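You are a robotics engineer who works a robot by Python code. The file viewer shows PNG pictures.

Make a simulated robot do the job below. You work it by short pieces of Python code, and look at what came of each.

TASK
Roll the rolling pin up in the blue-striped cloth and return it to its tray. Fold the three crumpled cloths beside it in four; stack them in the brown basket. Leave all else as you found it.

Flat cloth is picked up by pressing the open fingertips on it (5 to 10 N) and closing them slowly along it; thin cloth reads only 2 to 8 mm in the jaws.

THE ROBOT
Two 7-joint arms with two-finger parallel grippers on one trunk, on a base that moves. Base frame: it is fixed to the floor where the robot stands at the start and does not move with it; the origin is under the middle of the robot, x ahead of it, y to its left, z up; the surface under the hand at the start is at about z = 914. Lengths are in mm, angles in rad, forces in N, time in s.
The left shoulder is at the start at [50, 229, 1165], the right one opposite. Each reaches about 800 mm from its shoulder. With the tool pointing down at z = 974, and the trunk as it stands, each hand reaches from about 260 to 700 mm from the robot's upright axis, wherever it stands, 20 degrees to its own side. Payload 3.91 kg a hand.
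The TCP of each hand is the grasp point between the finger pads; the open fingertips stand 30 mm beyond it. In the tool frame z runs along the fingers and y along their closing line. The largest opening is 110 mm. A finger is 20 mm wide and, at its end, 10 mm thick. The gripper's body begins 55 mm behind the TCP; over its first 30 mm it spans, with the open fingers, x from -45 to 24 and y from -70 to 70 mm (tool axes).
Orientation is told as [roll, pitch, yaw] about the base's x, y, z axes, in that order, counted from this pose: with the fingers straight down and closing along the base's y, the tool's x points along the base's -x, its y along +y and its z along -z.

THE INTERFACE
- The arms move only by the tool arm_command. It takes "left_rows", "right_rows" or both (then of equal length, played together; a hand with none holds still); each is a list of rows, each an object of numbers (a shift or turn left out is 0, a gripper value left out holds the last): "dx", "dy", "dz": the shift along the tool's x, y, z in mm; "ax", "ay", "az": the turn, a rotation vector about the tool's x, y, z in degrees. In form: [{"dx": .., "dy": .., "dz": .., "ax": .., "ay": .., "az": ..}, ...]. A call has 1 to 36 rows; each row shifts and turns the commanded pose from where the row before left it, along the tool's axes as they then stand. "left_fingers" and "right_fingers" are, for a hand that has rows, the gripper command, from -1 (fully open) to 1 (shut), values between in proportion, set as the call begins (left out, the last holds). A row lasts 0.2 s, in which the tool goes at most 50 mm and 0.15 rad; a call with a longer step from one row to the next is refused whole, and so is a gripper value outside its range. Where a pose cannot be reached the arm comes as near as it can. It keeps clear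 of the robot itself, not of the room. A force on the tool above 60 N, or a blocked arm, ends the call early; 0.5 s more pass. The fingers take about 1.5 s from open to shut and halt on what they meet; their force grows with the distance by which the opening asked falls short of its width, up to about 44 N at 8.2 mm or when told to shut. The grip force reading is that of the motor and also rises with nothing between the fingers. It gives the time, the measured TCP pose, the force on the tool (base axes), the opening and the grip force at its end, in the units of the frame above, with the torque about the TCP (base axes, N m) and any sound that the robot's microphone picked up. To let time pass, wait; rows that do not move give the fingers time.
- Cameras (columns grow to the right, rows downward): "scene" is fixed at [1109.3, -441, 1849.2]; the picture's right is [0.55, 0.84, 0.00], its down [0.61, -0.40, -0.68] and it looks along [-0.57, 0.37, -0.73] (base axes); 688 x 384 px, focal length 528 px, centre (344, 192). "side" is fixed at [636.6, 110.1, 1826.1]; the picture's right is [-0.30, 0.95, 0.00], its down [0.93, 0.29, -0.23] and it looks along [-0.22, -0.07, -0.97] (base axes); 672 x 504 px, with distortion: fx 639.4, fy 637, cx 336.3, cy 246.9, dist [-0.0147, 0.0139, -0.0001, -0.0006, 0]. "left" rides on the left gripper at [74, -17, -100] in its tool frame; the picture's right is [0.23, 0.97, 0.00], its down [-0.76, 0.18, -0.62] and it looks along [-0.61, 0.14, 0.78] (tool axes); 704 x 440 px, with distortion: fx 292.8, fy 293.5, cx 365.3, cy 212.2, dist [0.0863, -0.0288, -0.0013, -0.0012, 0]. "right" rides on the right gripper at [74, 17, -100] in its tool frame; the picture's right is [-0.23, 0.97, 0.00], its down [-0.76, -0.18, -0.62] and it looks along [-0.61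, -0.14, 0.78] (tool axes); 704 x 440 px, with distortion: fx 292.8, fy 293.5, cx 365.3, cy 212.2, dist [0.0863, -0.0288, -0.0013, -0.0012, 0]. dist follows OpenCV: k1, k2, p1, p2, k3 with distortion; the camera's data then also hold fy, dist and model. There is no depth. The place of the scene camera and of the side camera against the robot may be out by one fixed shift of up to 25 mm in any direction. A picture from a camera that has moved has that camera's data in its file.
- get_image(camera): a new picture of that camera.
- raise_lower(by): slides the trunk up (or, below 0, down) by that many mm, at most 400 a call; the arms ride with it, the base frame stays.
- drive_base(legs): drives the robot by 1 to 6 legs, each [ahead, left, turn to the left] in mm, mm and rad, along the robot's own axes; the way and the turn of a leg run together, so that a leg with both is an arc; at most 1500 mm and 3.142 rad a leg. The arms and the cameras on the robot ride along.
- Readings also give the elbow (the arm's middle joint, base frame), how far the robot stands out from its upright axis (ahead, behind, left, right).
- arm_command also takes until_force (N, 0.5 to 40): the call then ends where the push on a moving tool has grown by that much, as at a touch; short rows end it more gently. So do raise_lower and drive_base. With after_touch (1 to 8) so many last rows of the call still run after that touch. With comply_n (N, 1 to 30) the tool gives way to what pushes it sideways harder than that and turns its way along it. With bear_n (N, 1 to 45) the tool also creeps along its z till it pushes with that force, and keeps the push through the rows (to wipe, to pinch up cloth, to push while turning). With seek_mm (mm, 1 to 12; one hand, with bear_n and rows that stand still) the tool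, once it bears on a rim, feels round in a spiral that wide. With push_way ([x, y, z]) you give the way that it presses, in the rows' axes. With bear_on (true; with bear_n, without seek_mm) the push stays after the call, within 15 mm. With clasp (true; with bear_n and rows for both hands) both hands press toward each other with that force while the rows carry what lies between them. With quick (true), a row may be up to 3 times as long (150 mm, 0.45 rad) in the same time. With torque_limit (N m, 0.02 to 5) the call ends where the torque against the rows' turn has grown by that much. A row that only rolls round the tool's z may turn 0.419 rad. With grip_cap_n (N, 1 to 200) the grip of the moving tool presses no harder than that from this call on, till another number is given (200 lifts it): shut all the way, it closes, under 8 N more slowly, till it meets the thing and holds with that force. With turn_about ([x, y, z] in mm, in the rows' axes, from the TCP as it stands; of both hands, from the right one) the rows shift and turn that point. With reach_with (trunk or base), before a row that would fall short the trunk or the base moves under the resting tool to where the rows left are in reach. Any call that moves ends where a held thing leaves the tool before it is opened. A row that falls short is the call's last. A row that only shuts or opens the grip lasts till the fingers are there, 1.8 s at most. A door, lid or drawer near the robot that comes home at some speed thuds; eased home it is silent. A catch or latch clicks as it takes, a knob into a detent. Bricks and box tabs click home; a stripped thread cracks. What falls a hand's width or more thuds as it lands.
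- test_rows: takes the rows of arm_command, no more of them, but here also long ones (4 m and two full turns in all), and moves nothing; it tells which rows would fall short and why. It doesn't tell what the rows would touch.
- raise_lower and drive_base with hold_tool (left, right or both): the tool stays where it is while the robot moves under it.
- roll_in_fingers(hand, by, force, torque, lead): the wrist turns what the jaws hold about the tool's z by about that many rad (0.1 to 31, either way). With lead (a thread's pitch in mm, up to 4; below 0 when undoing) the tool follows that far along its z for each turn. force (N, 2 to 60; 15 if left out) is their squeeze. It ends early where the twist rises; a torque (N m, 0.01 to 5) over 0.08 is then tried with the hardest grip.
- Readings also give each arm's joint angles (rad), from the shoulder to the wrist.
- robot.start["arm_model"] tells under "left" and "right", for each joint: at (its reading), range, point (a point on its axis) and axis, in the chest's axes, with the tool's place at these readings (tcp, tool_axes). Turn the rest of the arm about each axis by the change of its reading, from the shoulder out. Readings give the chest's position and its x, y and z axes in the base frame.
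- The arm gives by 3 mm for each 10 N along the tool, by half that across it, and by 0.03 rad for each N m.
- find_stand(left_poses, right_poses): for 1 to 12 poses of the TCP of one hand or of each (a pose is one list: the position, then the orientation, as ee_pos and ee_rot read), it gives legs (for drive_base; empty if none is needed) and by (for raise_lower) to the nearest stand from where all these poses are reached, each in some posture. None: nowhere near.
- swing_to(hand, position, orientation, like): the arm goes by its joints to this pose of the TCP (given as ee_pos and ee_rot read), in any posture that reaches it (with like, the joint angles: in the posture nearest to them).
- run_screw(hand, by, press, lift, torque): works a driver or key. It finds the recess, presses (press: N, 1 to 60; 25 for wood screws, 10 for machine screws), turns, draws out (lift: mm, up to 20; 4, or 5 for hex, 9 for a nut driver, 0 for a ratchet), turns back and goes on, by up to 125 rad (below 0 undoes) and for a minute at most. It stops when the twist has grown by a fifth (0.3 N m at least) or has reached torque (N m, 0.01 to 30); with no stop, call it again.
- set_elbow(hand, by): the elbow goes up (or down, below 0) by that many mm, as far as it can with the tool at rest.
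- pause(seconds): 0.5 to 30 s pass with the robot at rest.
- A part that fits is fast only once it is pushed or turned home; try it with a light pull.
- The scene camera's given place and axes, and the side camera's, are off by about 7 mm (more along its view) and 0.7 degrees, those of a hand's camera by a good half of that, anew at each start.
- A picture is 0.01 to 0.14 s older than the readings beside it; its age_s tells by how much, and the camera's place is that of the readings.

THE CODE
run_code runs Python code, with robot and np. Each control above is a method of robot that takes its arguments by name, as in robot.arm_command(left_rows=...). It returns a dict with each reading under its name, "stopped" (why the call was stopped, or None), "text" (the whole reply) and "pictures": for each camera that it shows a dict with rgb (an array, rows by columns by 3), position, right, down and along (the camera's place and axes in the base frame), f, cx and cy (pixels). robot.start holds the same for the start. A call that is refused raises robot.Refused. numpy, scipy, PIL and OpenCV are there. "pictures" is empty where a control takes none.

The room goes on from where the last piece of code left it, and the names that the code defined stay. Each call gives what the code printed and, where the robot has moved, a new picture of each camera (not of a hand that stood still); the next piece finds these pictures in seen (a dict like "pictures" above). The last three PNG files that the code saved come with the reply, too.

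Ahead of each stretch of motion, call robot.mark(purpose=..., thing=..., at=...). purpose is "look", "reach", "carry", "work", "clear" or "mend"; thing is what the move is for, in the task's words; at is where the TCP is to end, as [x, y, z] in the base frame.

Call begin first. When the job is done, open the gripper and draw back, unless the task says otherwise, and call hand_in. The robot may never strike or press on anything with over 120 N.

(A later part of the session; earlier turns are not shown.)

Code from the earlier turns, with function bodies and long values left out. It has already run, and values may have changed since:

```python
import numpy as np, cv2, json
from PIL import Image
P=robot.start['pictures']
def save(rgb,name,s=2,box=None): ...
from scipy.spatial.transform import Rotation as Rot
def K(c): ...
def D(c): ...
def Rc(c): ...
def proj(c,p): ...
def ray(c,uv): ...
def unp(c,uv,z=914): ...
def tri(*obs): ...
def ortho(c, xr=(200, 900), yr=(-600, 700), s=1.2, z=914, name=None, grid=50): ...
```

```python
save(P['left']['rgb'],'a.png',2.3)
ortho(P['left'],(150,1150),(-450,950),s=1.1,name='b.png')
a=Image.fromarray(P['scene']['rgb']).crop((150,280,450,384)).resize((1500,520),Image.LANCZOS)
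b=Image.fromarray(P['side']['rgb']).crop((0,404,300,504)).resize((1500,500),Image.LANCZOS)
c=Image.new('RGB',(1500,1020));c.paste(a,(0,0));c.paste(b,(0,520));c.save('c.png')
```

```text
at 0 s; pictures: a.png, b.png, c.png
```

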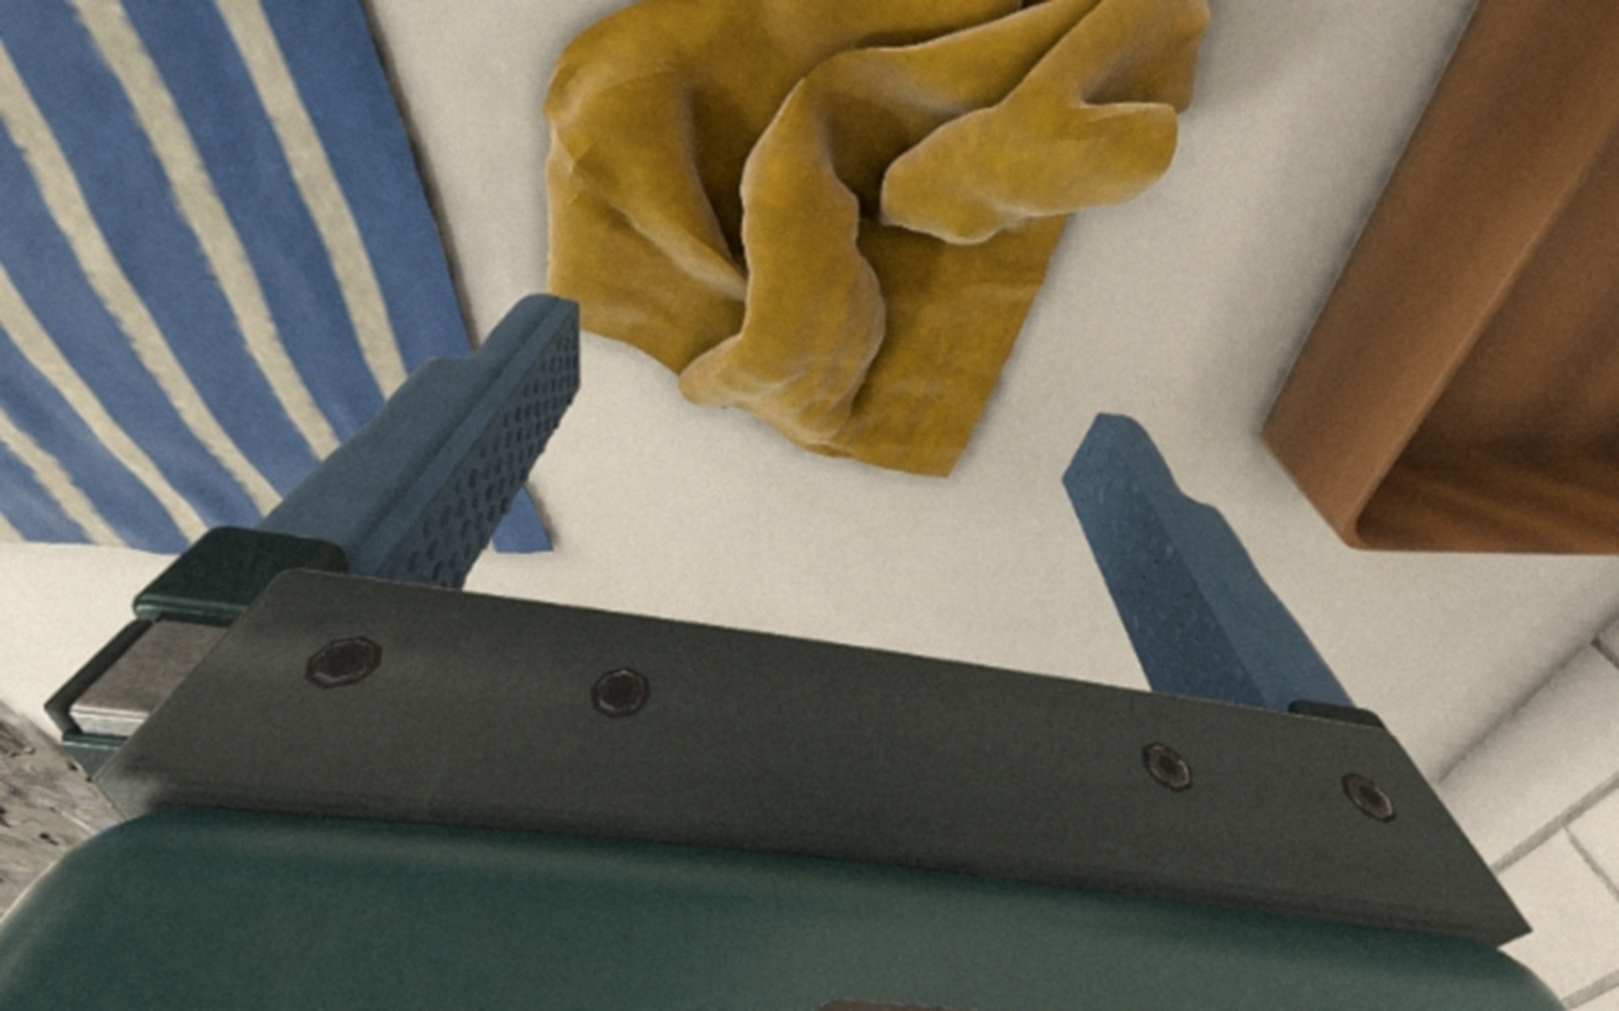

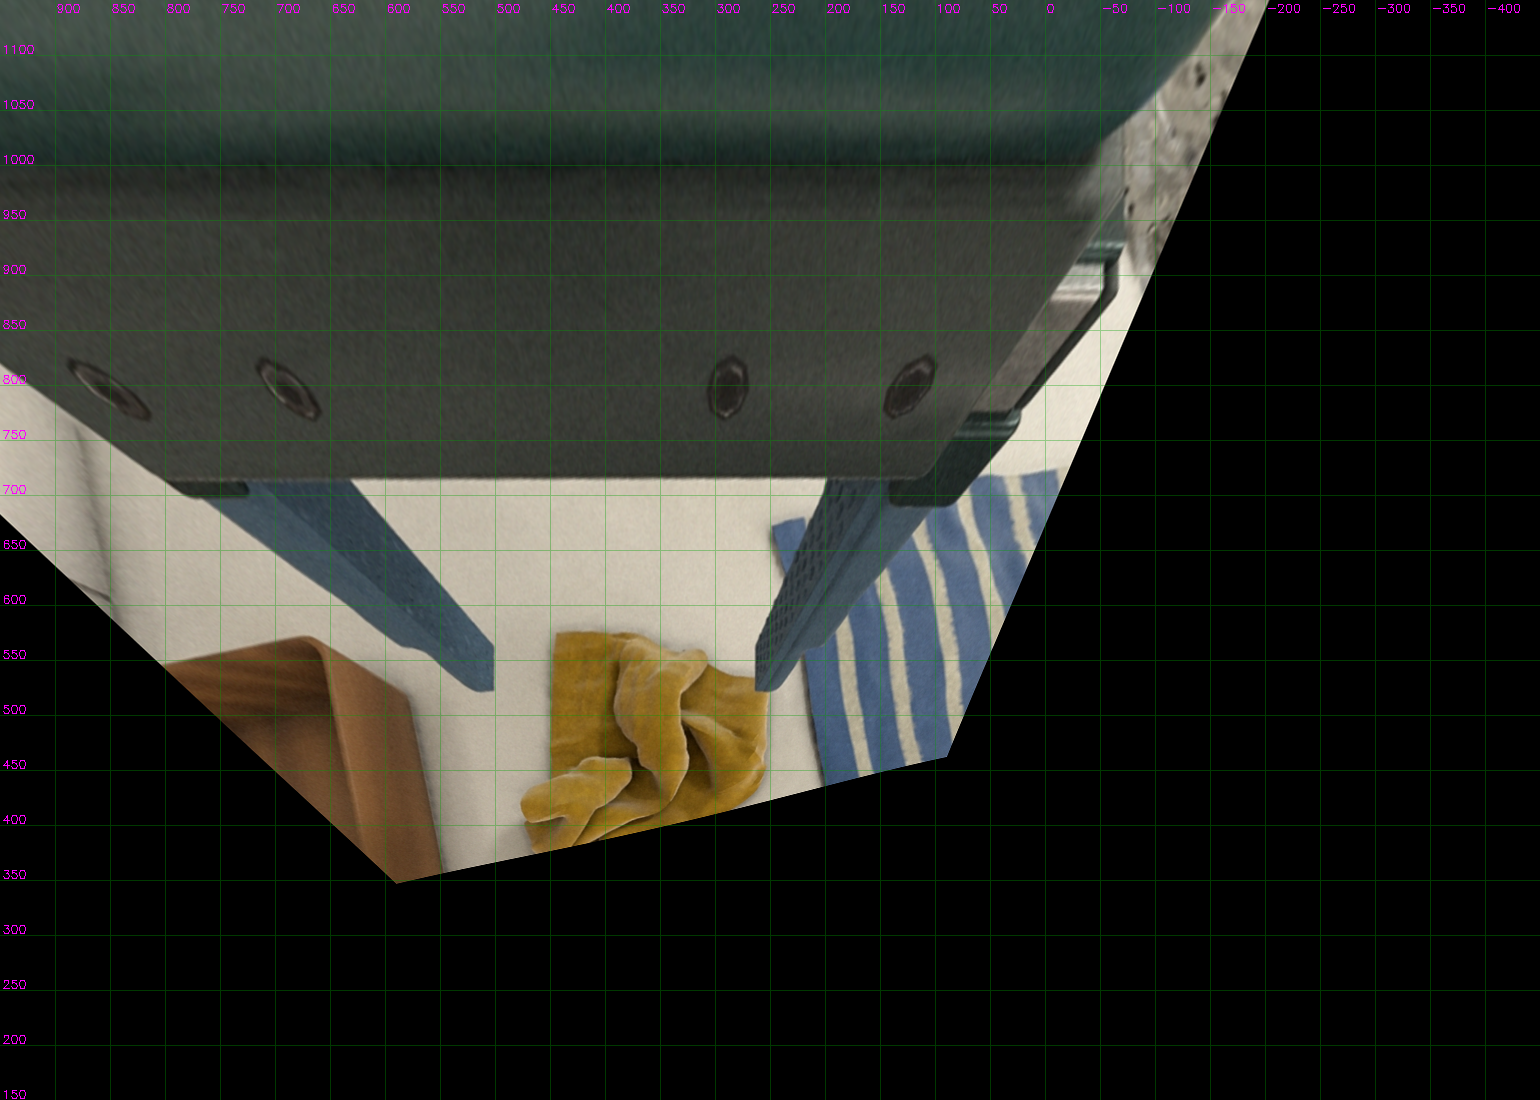

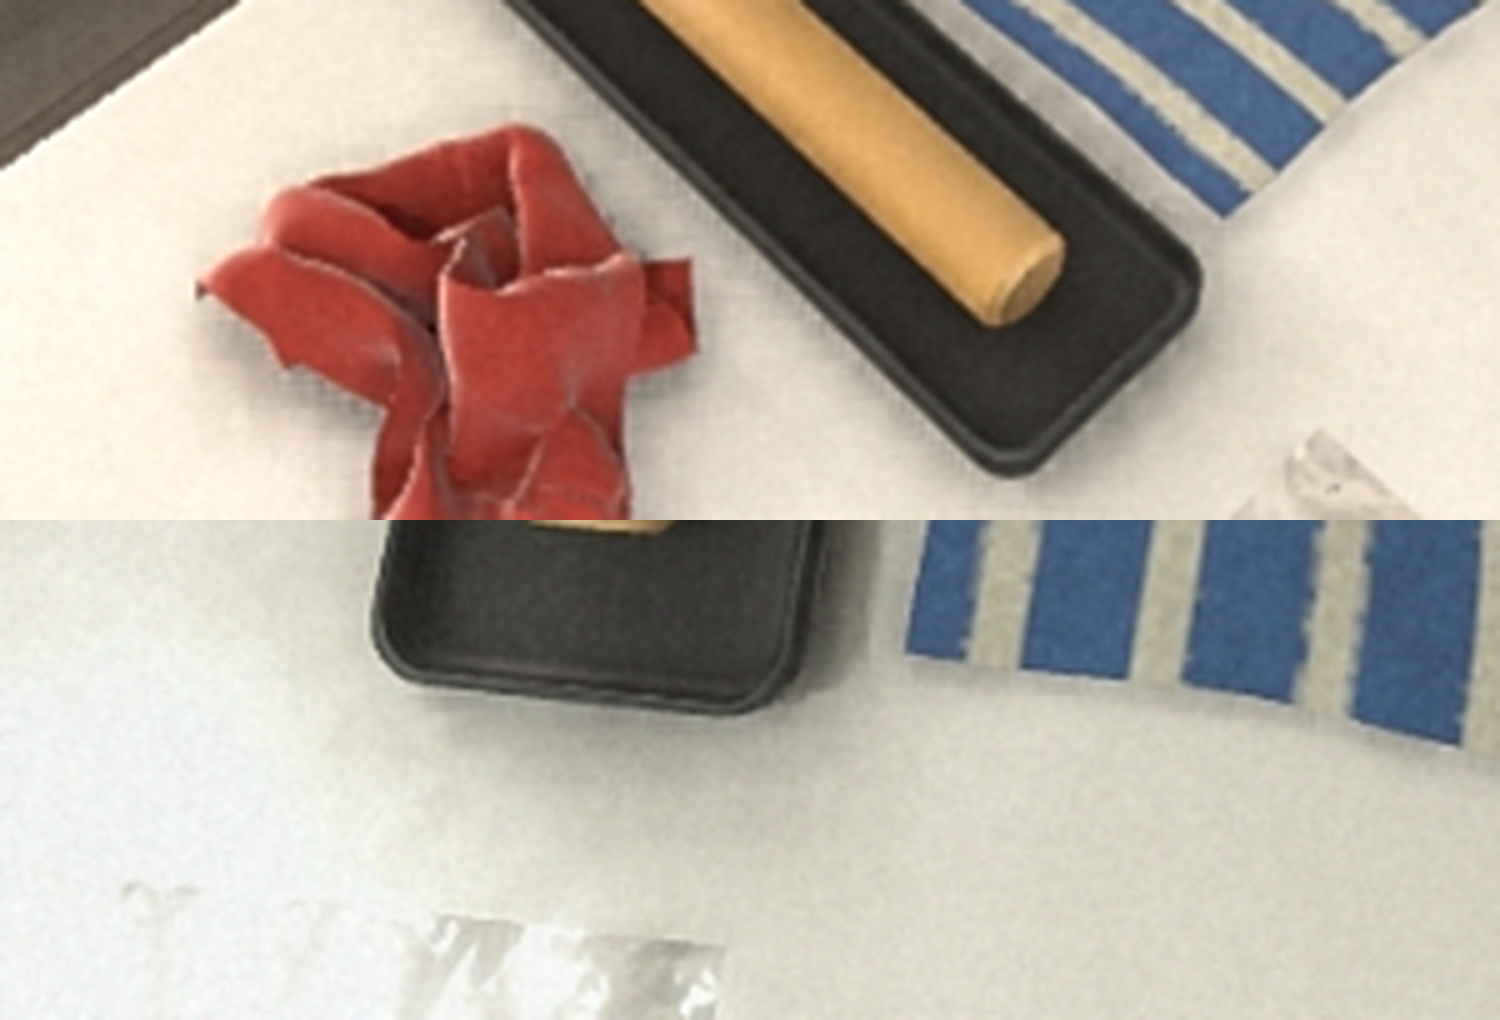

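```python
S=P['side'];C=P['scene'];Rr=P['right'];L=P['left']
e=unp(S,[(0,408/2.5),(1495/2.5,553/2.5)]);print(e)
A=np.arctan2(e[0,0]-e[1,0],e[1,1]-e[0,1]);print('ang',A,np.degrees(A))
e2=unp(C,[(130/2.5,958/2.5),(1135/2.5,257/2.5)]);print(e2,np.degrees(np.arctan2(e2[0,0]-e2[1,0],e2[1,1]-e2[0,1])))
A=0.197
RA=Rot.from_euler('z',A).as_matrix()
def W(p): return np.array(p,float)@RA.T     # counter (u,v,z) -> base
def U(p): return np.array(p,float)@RA       # base -> counter
print('edge',U(e).round(),U(e2).round())
cs=np.array([(1117,559),(1062,1144),(453,1076)])/2.5; cc=np.array([(968,394),(1233,578),(989,809),(721,568)])/2.5
print('cloth side',U(unp(S,cs,915)).round(1));print('cloth scene',U(unp(C,cc,915)).round(1))
print('cloth right',U(unp(Rr,np.array([(503,73),(812,567)])/2.2,915)).round(1),'left',U(unp(L,np.array([(553,550)])/2.3,915)).round(1))
for a,b in zip(cs,cc): print(tri((S,a),(C,b)))
for z in (935,940,945):
    print(z,'pin side',U(unp(S,np.array([(346,520),(420,527),(259,1000),(340,1008)])/2.5,z)).round(1))
print('pin far end',tri((S,np.array((300,1008))/2.5),(C,np.array((888,842))/2.5)))
print('pin near top',tri((S,np.array((383,512))/2.5),(Rr,np.array((368,240))/2.2)))
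print('tray',U(unp(S,np.array([(303,455),(497,470),(186,1075),(398,1095)])/2.5,932)).round(1))
print('basket rim corner',tri((C,np.array((1388,307))/2.5),(L,np.array((1350,540))/2.3)))
print('basket foot corner',tri((C,np.array((1368,352))/2.5),(L,np.array((1262,438))/2.3)))
```

```text
[[ 455.81126542 -480.94107952  914.        ]
 [ 275.38735506  404.42561334  914.        ]]
ang 0.20103173290087364 11.518269843421313
[[ 486.7749723  -664.767846    914.        ]
 [ 262.52783752  493.53081748  914.        ]] 10.956937522336961
edge [[ 353. -561.  914.]
 [ 349.  343.  914.]] [[ 347. -747.  914.]
 [ 354.  433.  914.]]
cloth side [[ 377.   119.2  915. ]
 [ 711.   111.4  915. ]
 [ 710.5 -223.8  915. ]]
cloth scene [[ 374.1  125.1  915. ]
 [ 705.5  116.2  915. ]
 [ 704.7 -214.8  915. ]
 [ 371.3 -206.2  915. ]]
cloth right [[ 373.3 -209.9  915. ]
 [ 717.1 -216.4  915. ]] left [[706.7 113.5 915. ]]
(array([349.2, 190. , 923.5]), [0.2, 0.2])
(array([674.2, 246.3, 924. ]), [1.2, 1.2])
(array([738.8, -77.8, 928.4]), [0.3, 0.3])
935 pin side [[ 406.6 -331.6  935. ]
 [ 406.3 -288.   935. ]
 [ 680.9 -330.4  935. ]
 [ 680.4 -285.9  935. ]]
940 pin side [[ 408.  -329.8  940. ]
 [ 407.7 -286.4  940. ]
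 [ 680.8 -328.7  940. ]
 [ 680.2 -284.4  940. ]]
945 pin side [[ 409.3 -328.   945. ]
 [ 409.  -284.9  945. ]
 [ 680.6 -326.9  945. ]
 [ 680.  -282.9  945. ]]
pin far end (array([ 727.7, -164.4,  948.1]), [0.9, 0.9])
pin near top (array([ 453.4, -226.4,  930. ]), [2.6, 2.6])
tray [[ 368.9 -365.   932. ]
 [ 366.1 -249.6  932. ]
 [ 724.2 -363.2  932. ]
 [ 722.3 -247.7  932. ]]
basket rim corner (array([525.5, 592.7, 976.5]), [0.2, 0.2])
basket foot corner (array([522.3, 589.6, 911.2]), [3.3, 3.3])
at 0 s; pictures: none, as the robot has not moved
```

```python
from scipy.spatial.transform import Slerp
from scipy.interpolate import PchipInterpolator, CubicSpline
R0=np.diag([-1.,1,-1])
st=robot.start
def upd(r):
    global st
    if 'left_ee_pos' in r: st=r
    return r
def Rrpy(rpy): return Rot.from_euler('xyz',rpy).as_matrix()@R0
def rpy_of(R): return Rot.from_matrix(R@R0).as_euler('xyz')
def RT(yaw=0,pitch=0,roll=0):   # degrees, counter frame; pitch<0: fingers lean ahead; roll>0: fingers lean to +v
    return Rot.from_euler('xyz',[roll,pitch,yaw],degrees=True).as_matrix()@R0
def lean(R,azim,tilt):  # lean fingers toward the horizontal direction azim (deg) by tilt (deg)
    a=np.radians(azim); ax=np.array([np.sin(a),-np.cos(a),0]); return Rot.from_rotvec(ax*np.radians(tilt)).as_matrix()@R
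def pose(h): return U(st[h+'_ee_pos']), RA.T@Rrpy(st[h+'_ee_rot'])
def fw(w): return float(np.clip(1-w/55,-1,1))
def show(r=None):
    r=r or st
    for h in('left','right'):
        p=U(r[h+'_ee_pos']);R=RA.T@Rrpy(r[h+'_ee_rot'])
        print(h[0],p.round(1),'rpy',np.degrees(rpy_of(R)).round(1),'F',U(r[h+'_force']).round(1),'w',r[h+'_width'],'g',r[h+'_finger_force'],'el',U(r[h+'_elbow']).round(),'q',np.round(r[h+'_joint angles'],2))
    print(' t',r['time_s'],'stopped',r['stopped'],'chest',U(r['chest position']).round())
    known=('time_s','left_','right_','trunk travel','robot x','stands out','chest ')
    ex=[l for l in r['text'].split('\n') if not l.startswith(known)]
    if ex: print(' ',ex)
def dense(start,wps,n=400):
    ps=[start[0]];Rs=[start[1]]
    for w in wps:
        ps.append(np.array(w[0],float)); Rs.append(w[1] if w[1] is not None else Rs[-1])
    ps=np.array(ps);rs=Rot.from_matrix(np.array(Rs))
    d=[max(np.linalg.norm(ps[i+1]-ps[i]),330*(rs[i].inv()*rs[i+1]).magnitude(),1e-2) for i in range(len(ps)-1)]
    return ps,rs,np.array(d)
def plan(L=None,R=None,v=40,n=None,ease=True):
    """waypoint lists [(pos,R)], counter frame; equal-length lists are passed in step. gives per hand list of (p,R)"""
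    H={h:dense(pose(h),w) for h,w in(('left',L),('right',R)) if w}
    same=len(H)==2 and len(L)==len(R)
    fn={};cost={}
    for h,(ps,rs,d) in H.items():
        if same: d=np.maximum(H['left'][2],H['right'][2])
        s=np.r_[0,np.cumsum(d)];cost[h]=s[-1];s/=s[-1]
        fn[h]=(PchipInterpolator(s,ps),Slerp(s,rs))
    N=n or max(2,int(np.ceil(max(cost.values())/v))+(2 if ease else 0))
    while True:
        w=np.ones(N)
        if ease and N>=4: w[0]=w[-1]=0.35; w[1]=w[-2]=0.8
        s=np.r_[0,np.cumsum(w)];s=np.clip(s/s[-1],0,1)
        out={h:list(zip(f[0](s),f[1](s).as_matrix())) for h,f in fn.items()}
        ok=all(np.linalg.norm(b[0]-a[0])<49 and Rot.from_matrix(a[1].T@b[1]).magnitude()<0.148 for t in out.values() for a,b in zip(t,t[1:]))
        if ok: return out
        N+=1
def rows_of(t):
    o=[]
    for a,b in zip(t,t[1:]):
        d=a[1].T@(b[0]-a[0]);w=np.degrees(Rot.from_matrix(a[1].T@b[1]).as_rotvec())
        o.append(dict(zip(('dx','dy','dz','ax','ay','az'),[round(float(x),3) for x in(*d,*w)])))
    return o
def test(L=None,R=None,v=40):
    tr=plan(L,R,v); kw={h+'_rows':rows_of(t)[:36] for h,t in tr.items()}
    r=robot.test_rows(**kw); print(r['text']); return r
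def play(tr,lw=None,rw=None,hold=0,**kw):
    rows={h:rows_of(t)+[{'dz':0}]*hold for h,t in tr.items()}
    N=len(next(iter(rows.values())))
    for h,w in(('left',lw),('right',rw)):
        if w is not None:
            kw[h+'_fingers']=fw(w)
            if h not in rows: rows[h]=[{'dz':0}]*N
    for i in range(0,N,36):
        r=upd(robot.arm_command(**{h+'_rows':x[i:i+36] for h,x in rows.items()},**kw))
        if r['stopped']: break
    return r
def go(L=None,R=None,v=40,n=None,lw=None,rw=None,hold=0,ease=True,**kw):
    return play(plan(L,R,v,n,ease),lw,rw,hold,**kw)
def grip(lw=None,rw=None,n=1,**kw):
    for h,w in(('left',lw),('right',rw)):
        if w is not None: kw[h+'_fingers']=fw(w);kw[h+'_rows']=[{'dz':0}]*n
    return upd(robot.arm_command(**kw))
def mark(p,t,at): robot.mark(purpose=p,thing=t,at=[round(float(x),1) for x in W(at)])
def pic(c): return robot.get_image(camera=c)['pictures'][c]
def cc_(c):  # camera in counter frame
    d=dict(c)
    for k in('position','right','down','along'): d[k]=U(c[k])
    return d
mark('reach','rolling pin',(544,-305,1100))
r=upd(robot.drive_base(legs=[[80,6,0.197]]))
print(r['text']);show()
```

```text
time_s: 1.0
left_ee_pos: [456.8, 463.0, 1085.8]
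left_ee_rot: [-0.006, 0.007, 0.201]
left_force: [0.5, 0.1, 0.1]
left_ft_torque: [0.01, 0.05, 0.0]
left_width: 110.0
left_finger_force: 0.0
left_joint angles: [-0.588, 2.258, 0.529, 1.649, 2.129, -1.375, 0.393]
left_elbow: [161.9, 502.8, 1326.0]
right_ee_pos: [539.0, 95.7, 1145.5]
right_ee_rot: [0.004, -0.004, 0.206]
right_force: [0.3, 0.3, -0.2]
right_ft_torque: [-0.02, 0.0, 0.01]
right_width: 110.0
right_finger_force: 0.1
right_joint angles: [2.004, 0.236, -1.625, 1.391, -1.168, 1.684, -1.972]
right_elbow: [459.8, -194.0, 1293.0]
trunk travel left (down, up): [-385.0, 118.0]
robot x, y, heading: [83.4, 15.0, 0.207]
stands out: [510.0, 300.0, 540.0, 340.0]
chest position: [83.7, 16.1, 1165.3]
chest axes: [[0.979, 0.2037, -0.0025], [-0.2037, 0.979, -0.0012], [0.0022, 0.0017, 1.0]]
l [ 538.6  364.6 1085.8] rpy [-0.3  0.4  0.2] F [0.5 0.  0.1] w 110.0 g 0.0 el [ 257.  461. 1326.] q [-0.59  2.26  0.53  1.65  2.13 -1.38  0.39]
r [ 547.3  -11.6 1145.5] rpy [ 0.2 -0.2  0.5] F [ 0.4  0.2 -0.2] w 110.0 g 0.1 el [ 413. -280. 1293.] q [ 2.    0.24 -1.62  1.39 -1.17  1.68 -1.97]
 t 1.0 stopped None chest [ 8.500e+01 -1.000e+00  1.165e+03]
at 1 s; pictures: scene, right, left, side
```

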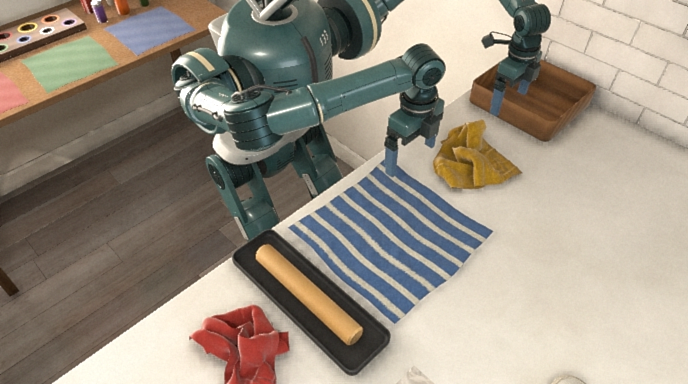

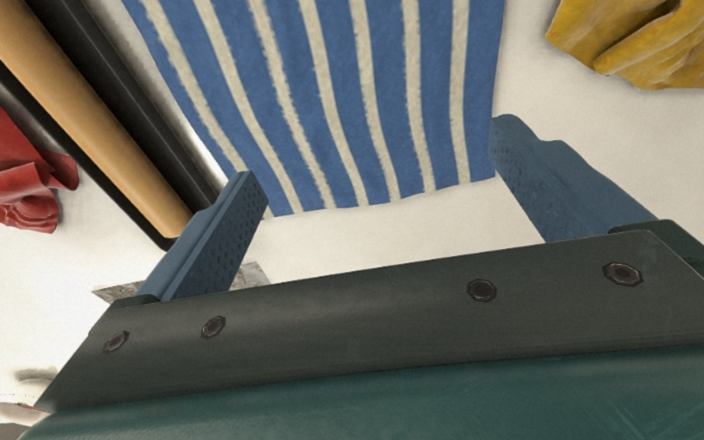

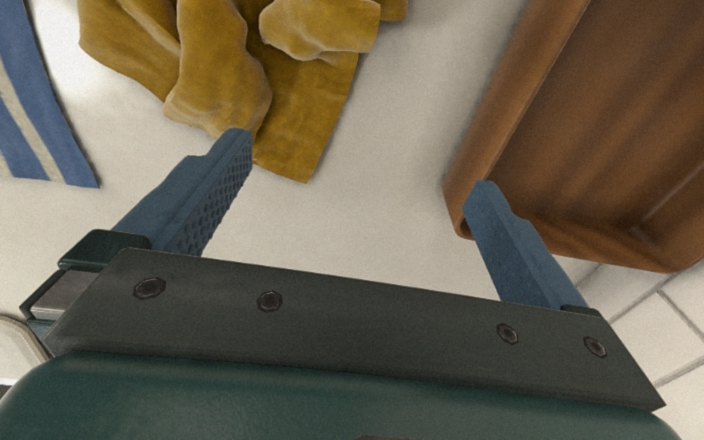

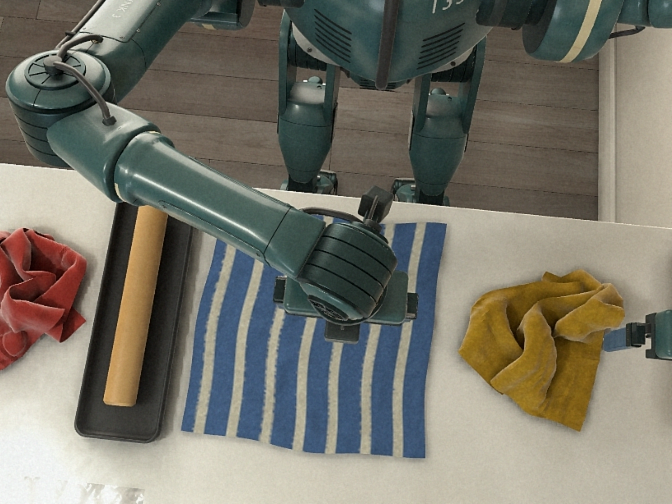

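```python
P1=dict(seen)
mark('reach','rolling pin',(544,-305,1120))
go(R=[((544,-305,1120),RT(0,-12))],rw=72);show()
def orth(c,ur=(300,850),vr=(-600,500),s=1.4,z=914,name=None,grid=50): return ortho(cc_(c),ur,vr,s,z,name,grid)
c=pic('right');save(c['rgb'],'a.png',2.2);orth(c,(250,1200),(-1200,300),s=1,name='b.png');
```

```text
l [ 536.5  363.7 1087.3] rpy [-0.2  0.3  0.2] F [ 0.3 -0.3  0.1] w 110.0 g 0.0 el [ 257.  462. 1327.] q [-0.59  2.26  0.53  1.65  2.13 -1.37  0.39]
r [ 541.8 -306.3 1121.3] rpy [  0.1 -12.   -0.2] F [ 0.   0.  -0.2] w 72.0 g 0.1 el [ 280. -496. 1234.] q [ 2.02  1.1  -1.68  1.84 -1.44  1.65 -2.39]
 t 3.5 stopped None chest [  83.   -2. 1166.]
  ["right joints allow a turn about the tool's z of: [5.411, -0.524]"]
at 3 s; pictures: scene, right, side, a.png, b.png
```

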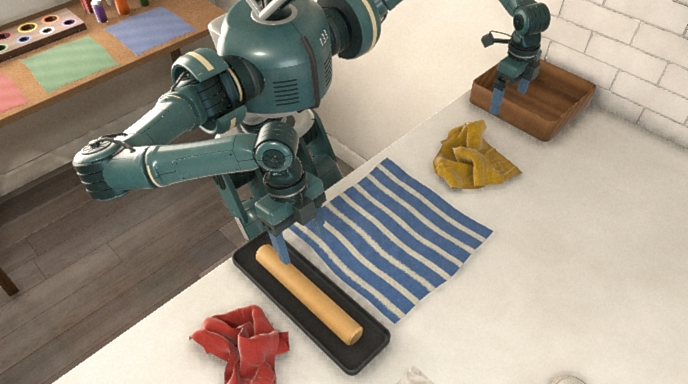

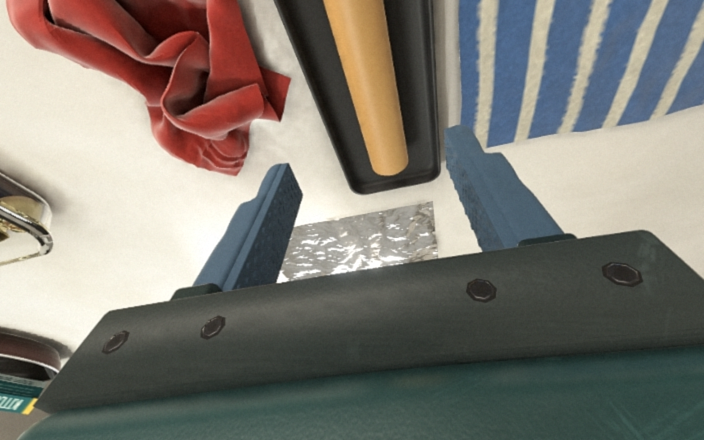

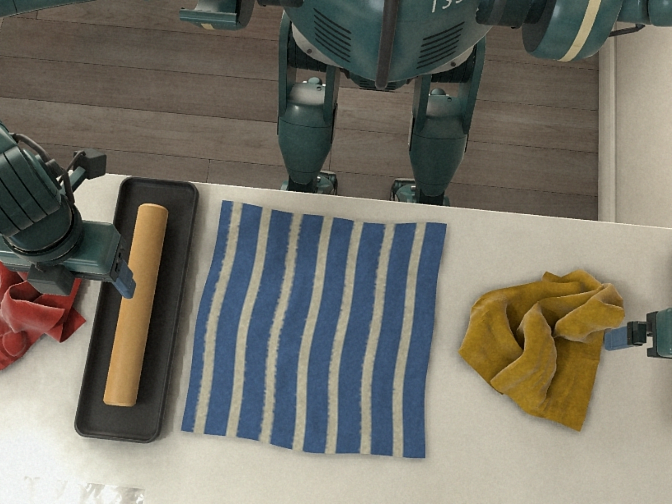

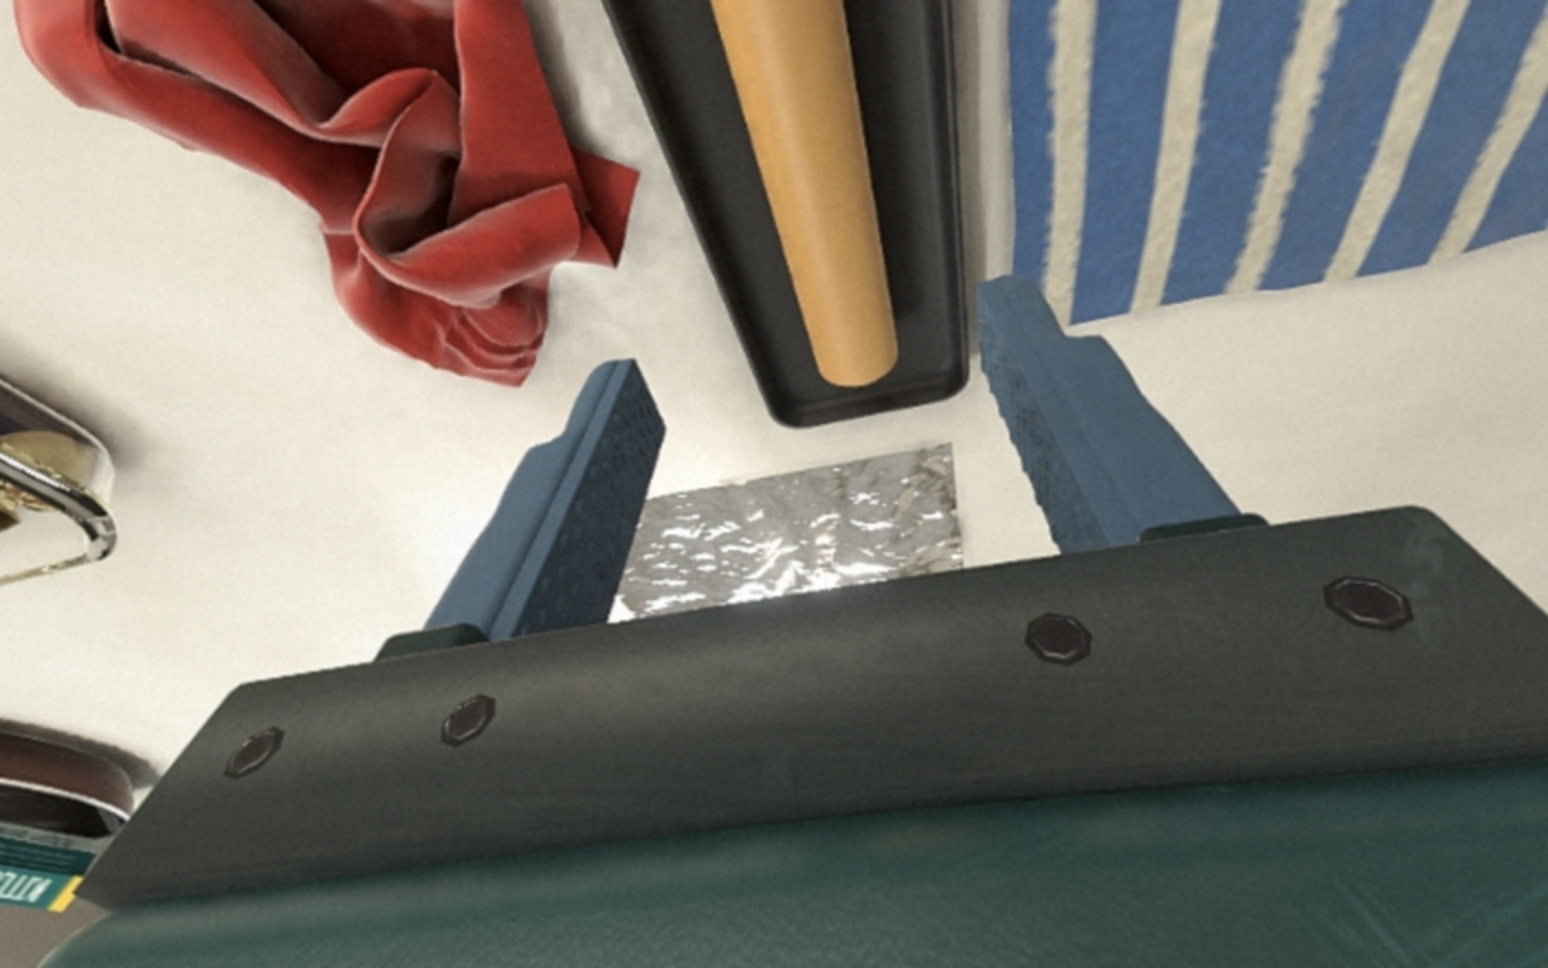

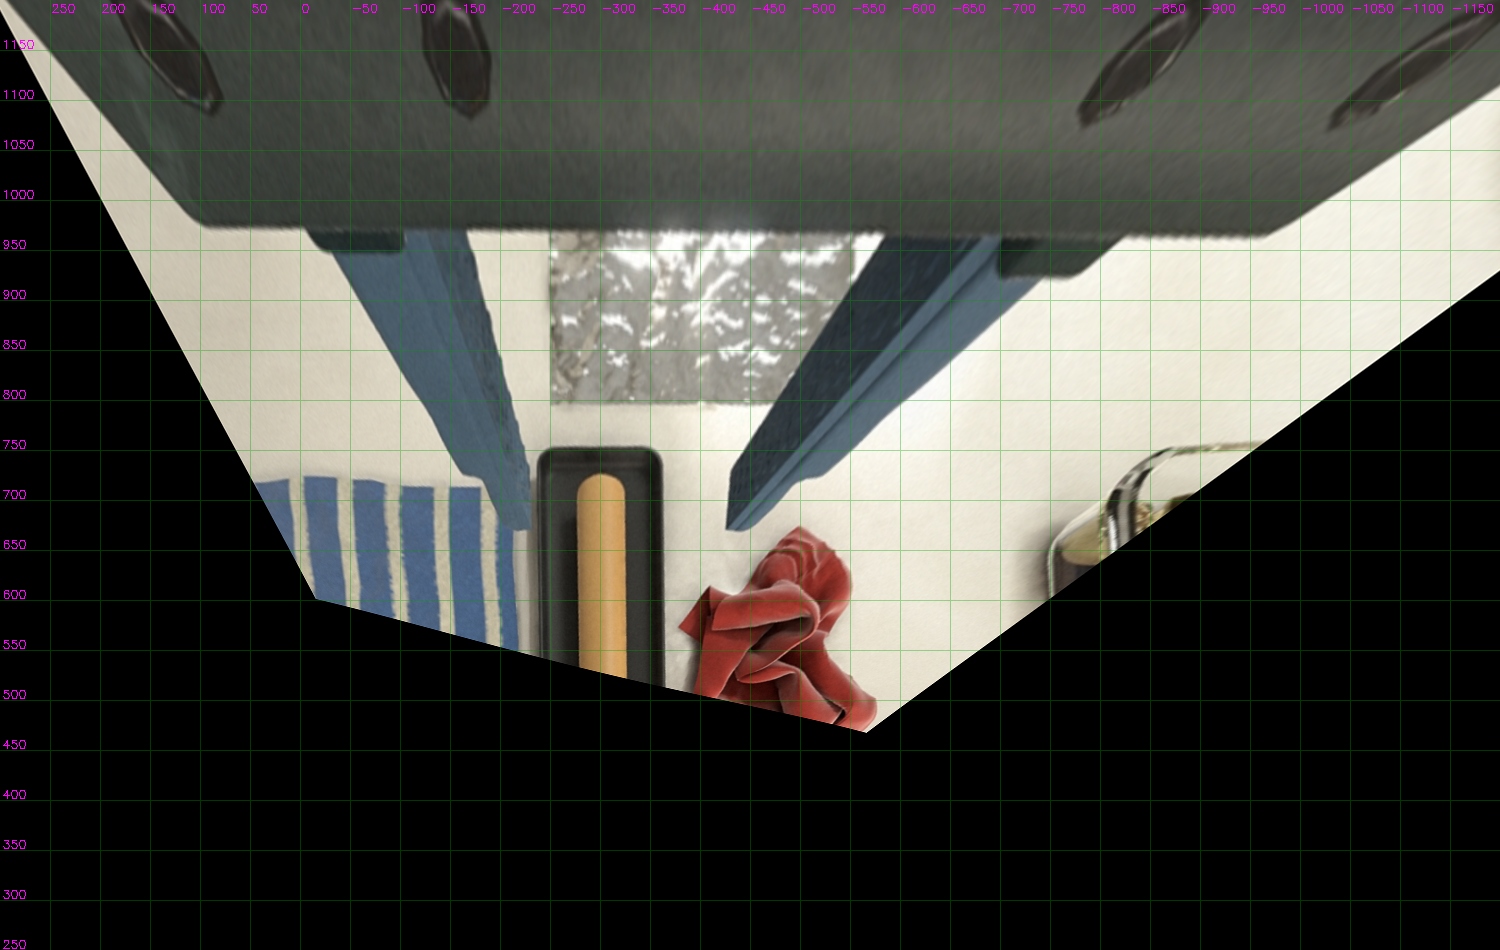

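```python
P2=dict(seen)
c=P2['right']
print(U(unp(c,np.array([(714,2),(845,2),(815,360),(897,350)])/2.2,940)).round(1))
print(U(unp(c,np.array([(604,2),(1000*0+962,2),(770,410),(966,380)])/2.2,932)).round(1))
c=P2['side'];orth(c,(330,760),(-400,200),s=2.5,name='a.png');
# rolling poses for the left hand: fingers pointing to -v, closing along u
for tilt in (60,70):
  for yaw in (-90,90):
    R=lean(RT(yaw),-90,tilt)
    print(tilt,yaw,R.round(2).tolist())
    test(L=[((545,90,1000),RT(yaw)),((545,20,970),R),((545,-200,970),R)],v=45)
```

```text
[[ 516.4 -321.8  940. ]
 [ 526.7 -278.7  940. ]
 [ 677.2 -321.5  940. ]
 [ 682.2 -277.9  940. ]]
[[ 510.1 -359.4  932. ]
 [ 539.2 -238.3  932. ]
 [ 714.9 -356.6  932. ]
 [ 722.3 -241.3  932. ]]
60 -90 [[-0.0, 1.0, 0.0], [0.5, 0.0, -0.87], [-0.87, -0.0, -0.5]]
left hand would fall short: row 12, 13, 14, 23, 24, 25, 26, 27, 28, 29, 30 (row 12: joint 1, 2 at its end (1 is at the shoulder); short by 18.0 mm and 0.122 rad; another posture of the arm reaches the last pose; with reach_with the robot looks for a place from which the rows are in reach)
60 90 [[-0.0, -1.0, 0.0], [-0.5, 0.0, -0.87], [0.87, -0.0, -0.5]]
left hand would fall short: row 11, 12, 13, 14, 22, 23, 25, 26, 27, 28, 29 (row 11: joint 1, 2 at its end (1 is at the shoulder); short by 9.0 mm and 0.052 rad; another posture of the arm reaches the last pose; with reach_with the robot looks for a place from which the rows are in reach)
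70 -90 [[-0.0, 1.0, 0.0], [0.34, 0.0, -0.94], [-0.94, -0.0, -0.34]]
left hand would fall short: row 11, 12, 13, 14, 23, 24, 25, 26, 27, 28, 29, 30, 31 (row 11: joint 1, 2 at its end (1 is at the shoulder); short by 8.0 mm and 0.052 rad; another posture of the arm reaches the last pose; with reach_with the robot looks for a place from which the rows are in reach)
70 90 [[-0.0, -1.0, 0.0], [-0.34, 0.0, -0.94], [0.94, -0.0, -0.34]]
left hand would fall short: row 11, 12, 13, 14, 22, 23, 24, 25, 26, 27, 28, 29, 30, 31 (row 11: joint 1, 2 at its end (1 is at the shoulder); short by 8.0 mm and 0.052 rad; another posture of the arm reaches the last pose; with reach_with the robot looks for a place from which the rows are in reach)
at 3 s; pictures: scene, side, a.png
```

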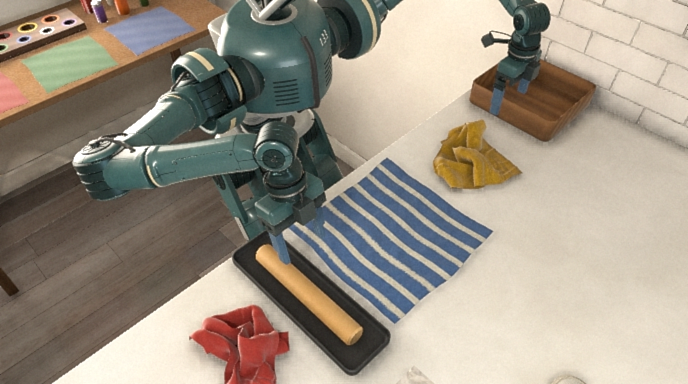

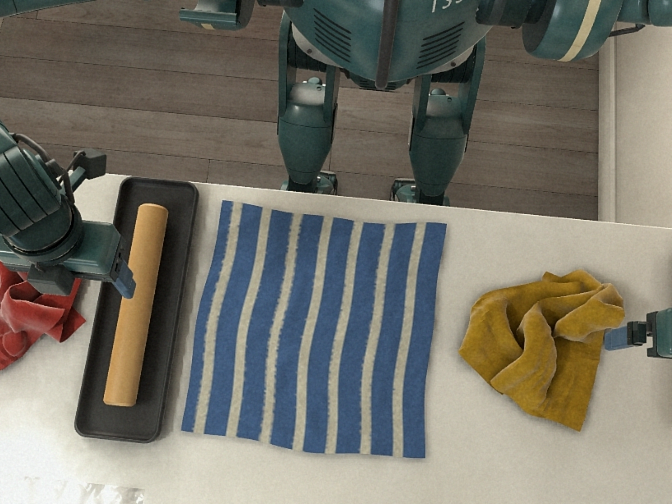

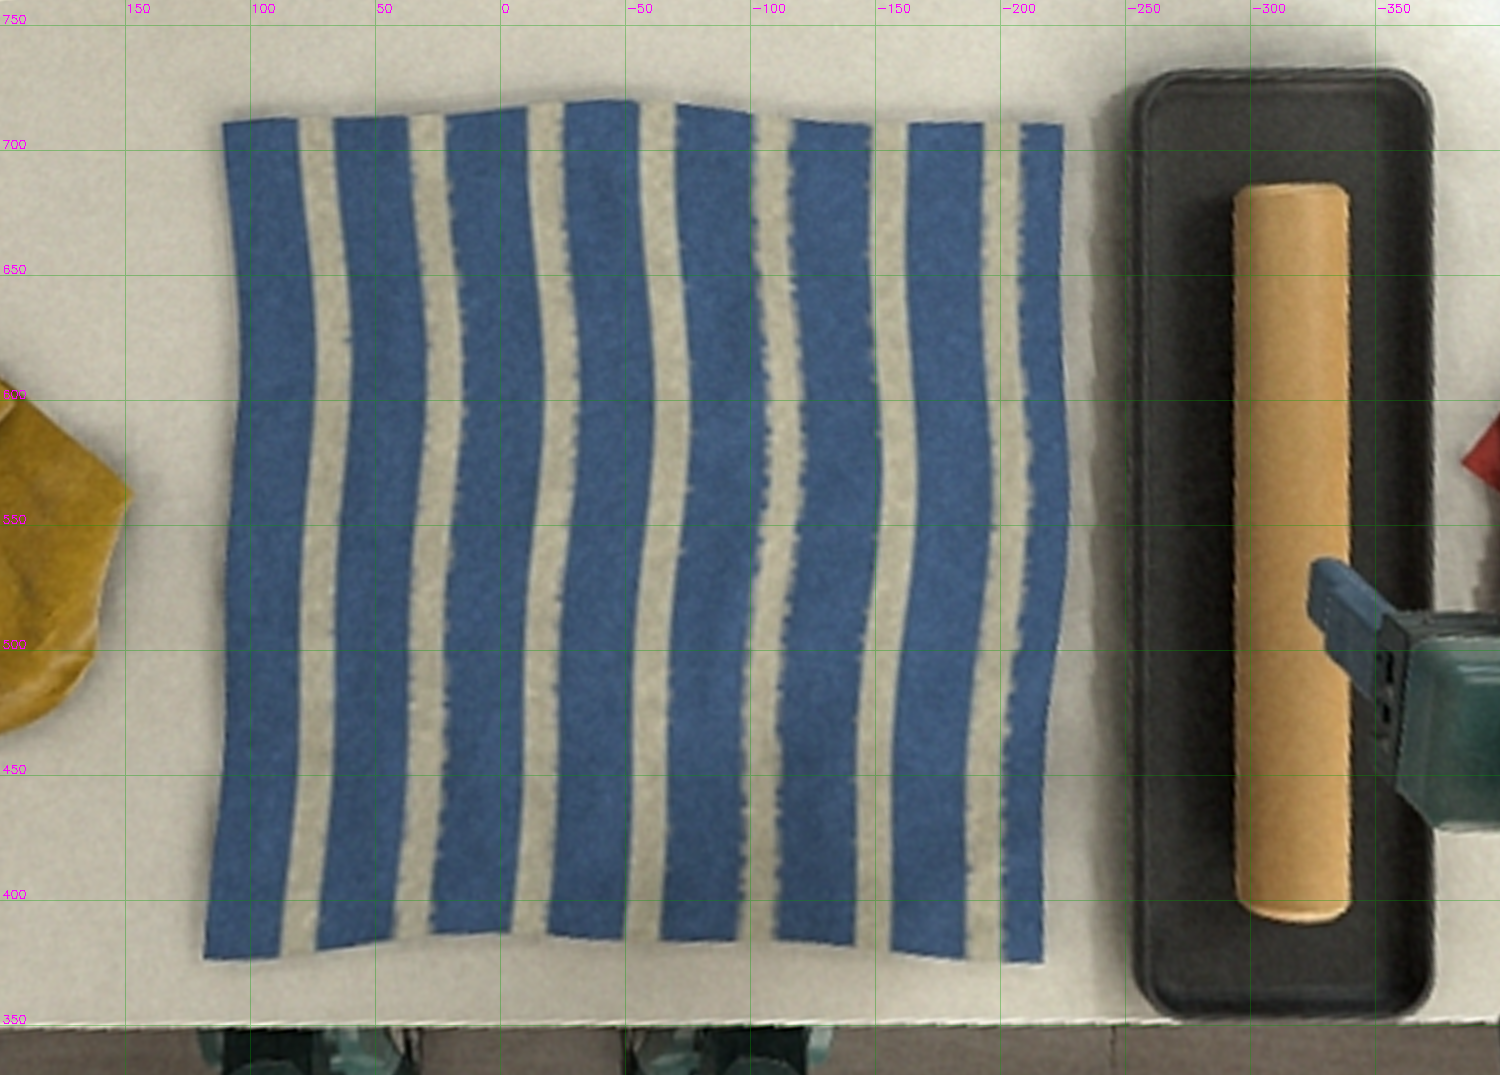

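```python
from scipy.optimize import least_squares
AM=robot.start['arm_model']
def fk(h,q,chest=None):
    m=AM[h];R=np.eye(3);t=np.zeros(3);pts=[]
    for i in range(7):
        a=np.array(m['axis'][i]);a=a/np.linalg.norm(a);p=np.array(m['point'][i]);pts.append(R@p+t)
        Ri=Rot.from_rotvec(a*(q[i]-m['at'][i])).as_matrix();t=t+R@(p-Ri@p);R=R@Ri
    p=R@np.array(m['tcp'])+t;Rt=R@np.array(m['tool_axes']).T
    Cx=RA.T@np.array(st['chest axes']).T;c=U(st['chest position']) if chest is None else np.array(chest)
    return c+Cx@p,Cx@Rt,np.array(pts)@Cx.T+c
for h in('left','right'):
    p,R,pts=fk(h,st[h+'_joint angles']);print(p.round(1),pose(h)[0].round(1),Rot.from_matrix(R.T@pose(h)[1]).magnitude(),pts[3].round())
def ik(h,p,R,q0,wq=0.02,chest=None,elz=None):
    rg=np.array(AM[h]['range']);lo=rg[:,0]+0.08;hi=rg[:,1]-0.08;q0=np.array(q0,float)
    def f(q):
        a,b,pts=fk(h,q,chest)
        return np.r_[(a-p)/100,Rot.from_matrix(b.T@R).as_rotvec()*3,wq*(q-q0),0 if elz is None else (pts[3][2]-elz)/2000]
    s=least_squares(f,np.clip(q0,lo+1e-3,hi-1e-3),bounds=(lo,hi));a,b,pts=fk(h,s.x,chest)
    return s.x.round(2),round(float(np.linalg.norm(a-p)),1),round(Rot.from_matrix(b.T@R).magnitude(),3),pts[3].round()
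for nm,q0 in(('A',[1.8,0.8,-1.6,1.6,-1.3,1.5,-2.3]),('B',[1.8,0.8,-1.6,1.6,1.85,-1.5,0.8])):
    print(nm)
    for p,R in [((670,100,945),RT(0)),((420,100,945),RT(0)),((420,-50,965),RT(0)),((670,-50,965),RT(0)),((545,20,970),lean(RT(-90),-90,65)),((545,-200,970),lean(RT(-90),-90,65)),((545,20,970),lean(RT(90),-90,65)),((450,150,945),RT(45)),((450,150,945),RT(-45)),((450,150,945),RT(90)),((450,150,945),RT(-90)),((500,585,960),RT(0))]:
        print(p,np.degrees(rpy_of(R)).round(),*ik('left',np.array(p),R,q0))
```

```text
[ 536.5  364.  1087.5] [ 536.5  363.7 1087.3] 0.0013247863990764898 [ 257.  462. 1327.]
[ 541.4 -306.2 1121.1] [ 541.8 -306.3 1121.3] 0.0019259835550829263 [ 281. -496. 1233.]
A
(670, 100, 945) [0. 0. 0.] [ 1.6   0.24 -1.75  1.   -1.45  1.44 -2.4 ] 0.0 0.0 [ 436.  285. 1171.]
(420, 100, 945) [0. 0. 0.] [ 1.64  0.63 -1.76  2.18 -1.61  1.42 -1.6 ] 0.0 0.0 [ 392.  396. 1181.]
(420, -50, 965) [0. 0. 0.] [ 1.7   0.12 -1.72  1.84 -1.48  1.4  -1.44] 0.0 0.0 [ 439.  246. 1203.]
(670, -50, 965) [0. 0. 0.] [ 1.58 -0.3  -1.73  0.39 -1.41  1.52 -2.47] 0.2 0.0 [ 423.  121. 1167.]
(545, 20, 970) [ -0. -65. -90.] [ 1.92  0.49 -2.47  1.71 -2.52 -0.59 -2.25] 0.0 0.0 [ 397.  365. 1247.]
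(545, -200, 970) [ -0. -65. -90.] [ 1.79 -0.07 -2.29  1.36 -2.26 -0.39 -2.2 ] 0.1 0.0 [ 435.  194. 1221.]
(545, 20, 970) [-0. 65. 90.] [ 1.37  0.74 -1.67  1.71 -0.65  0.6  -1.29] 0.0 0.0 [ 366.  425. 1116.]
(450, 150, 945) [ 0.  0. 45.] [ 1.64  0.78 -1.76  2.13 -1.6   1.42 -1.02] 0.0 0.0 [ 362.  434. 1179.]
(450, 150, 945) [  0.   0. -45.] [ 1.66  0.78 -1.78  2.13 -1.6   1.42 -2.59] 0.0 0.0 [ 363.  434. 1182.]
(450, 150, 945) [ 0.  0. 90.] [ 1.64  0.78 -1.75  2.13 -1.6   1.43 -0.23] 0.0 0.0 [ 362.  434. 1178.]
(450, 150, 945) [  0.   0. -90.] [ 2.23  0.38 -2.49  2.31 -1.64  0.76 -2.92] 39.7 0.165 [ 370.  334. 1333.]
(500, 585, 960) [0. 0. 0.] [ 2.17  1.4  -2.33  1.53 -1.57  1.39 -2.92] 38.5 0.162 [ 191.  531. 1192.]
B
(670, 100, 945) [0. 0. 0.] [ 1.6   0.24 -1.75  1.    1.69 -1.44  0.74] 0.0 0.0 [ 436.  285. 1172.]
(420, 100, 945) [0. 0. 0.] [ 1.64  0.63 -1.76  2.18  1.54 -1.42  1.54] 0.0 0.0 [ 392.  396. 1181.]
(420, -50, 965) [0. 0. 0.] [ 1.7   0.11 -1.73  1.84  1.66 -1.4   1.7 ] 0.0 0.0 [ 439.  246. 1204.]
(670, -50, 965) [0. 0. 0.] [ 1.59 -0.3  -1.73  0.39  1.73 -1.52  0.67] 0.2 0.0 [ 422.  121. 1167.]
(545, 20, 970) [ -0. -65. -90.] [ 0.97  0.69 -1.12  1.71  2.   -0.85 -1.  ] 0.0 0.0 [ 341.  412. 1031.]
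(545, -200, 970) [ -0. -65. -90.] [ 1.14  0.1  -1.35  1.36  1.74 -0.63 -0.7 ] 0.0 0.0 [ 414.  243. 1039.]
(545, 20, 970) [-0. 65. 90.] [ 1.38  0.74 -1.69  1.71  2.51 -0.6   1.84] 0.0 0.0 [ 367.  424. 1119.]
(450, 150, 945) [ 0.  0. 45.] [ 1.65  0.78 -1.76  2.13  1.54 -1.42  2.12] 0.0 0.0 [ 363.  434. 1179.]
(450, 150, 945) [  0.   0. -45.] [ 1.66  0.78 -1.78  2.13  1.54 -1.42  0.55] 0.0 0.0 [ 363.  434. 1182.]
(450, 150, 945) [ 0.  0. 90.] [ 1.64  0.78 -1.76  2.13  1.54 -1.43  2.91] 0.0 0.0 [ 362.  434. 1178.]
(450, 150, 945) [  0.   0. -90.] [ 1.66  0.78 -1.78  2.13  1.55 -1.41 -0.23] 0.0 0.0 [ 363.  434. 1183.]
(500, 585, 960) [0. 0. 0.] [ 1.68  1.38 -1.76  1.28  1.61 -1.5  -0.12] 0.0 0.0 [ 205.  529. 1170.]
at 3 s; pictures: none, as the robot has not moved
```

```python
mark('reach','rolling pin',(544,-302,956))
go(R=[((544,-302,1010),RT(0,-2)),((544,-302,956),RT(0))],rw=64,v=32);show()
c=pic('right');save(c['rgb'],'a.png',1.5)
grip(rw=0);show()
```

```text
l [ 536.4  363.5 1087.6] rpy [-0.2  0.2  0.2] F [ 0.2 -0.1  0. ] w 110.0 g 0.0 el [ 257.  462. 1326.] q [-0.59  2.26  0.53  1.65  2.13 -1.38  0.39]
r [ 543.8 -301.6  955.7] rpy [ 0.1 -0.3 -0. ] F [-0.2 -0.1  0.2] w 64.0 g 0.1 el [ 310. -486. 1188.] q [ 1.74  1.04 -1.85  1.78 -1.52  1.42 -2.41]
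 t 5.4 stopped None chest [  83.   -2. 1165.]
  ["right joints allow a turn about the tool's z of: [5.411, -0.524]"]
l [ 536.4  363.6 1087.4] rpy [-0.2  0.3  0.2] F [ 0.1 -0.1  0.1] w 110.0 g 0.0 el [ 257.  462. 1326.] q [-0.59  2.26  0.53  1.65  2.13 -1.38  0.39]
r [ 544.2 -301.6  955.6] rpy [ 0.1 -0.3 -0. ] F [-0.2  0.   0.3] w 41.6 g 44.1 el [ 310. -486. 1188.] q [ 1.74  1.04 -1.85  1.78 -1.52  1.42 -2.41]
 t 6.6 stopped None chest [  83.   -2. 1165.]
  ["right joints allow a turn about the tool's z of: [5.411, -0.524]"]
at 7 s; pictures: scene, right, side, a.png
```

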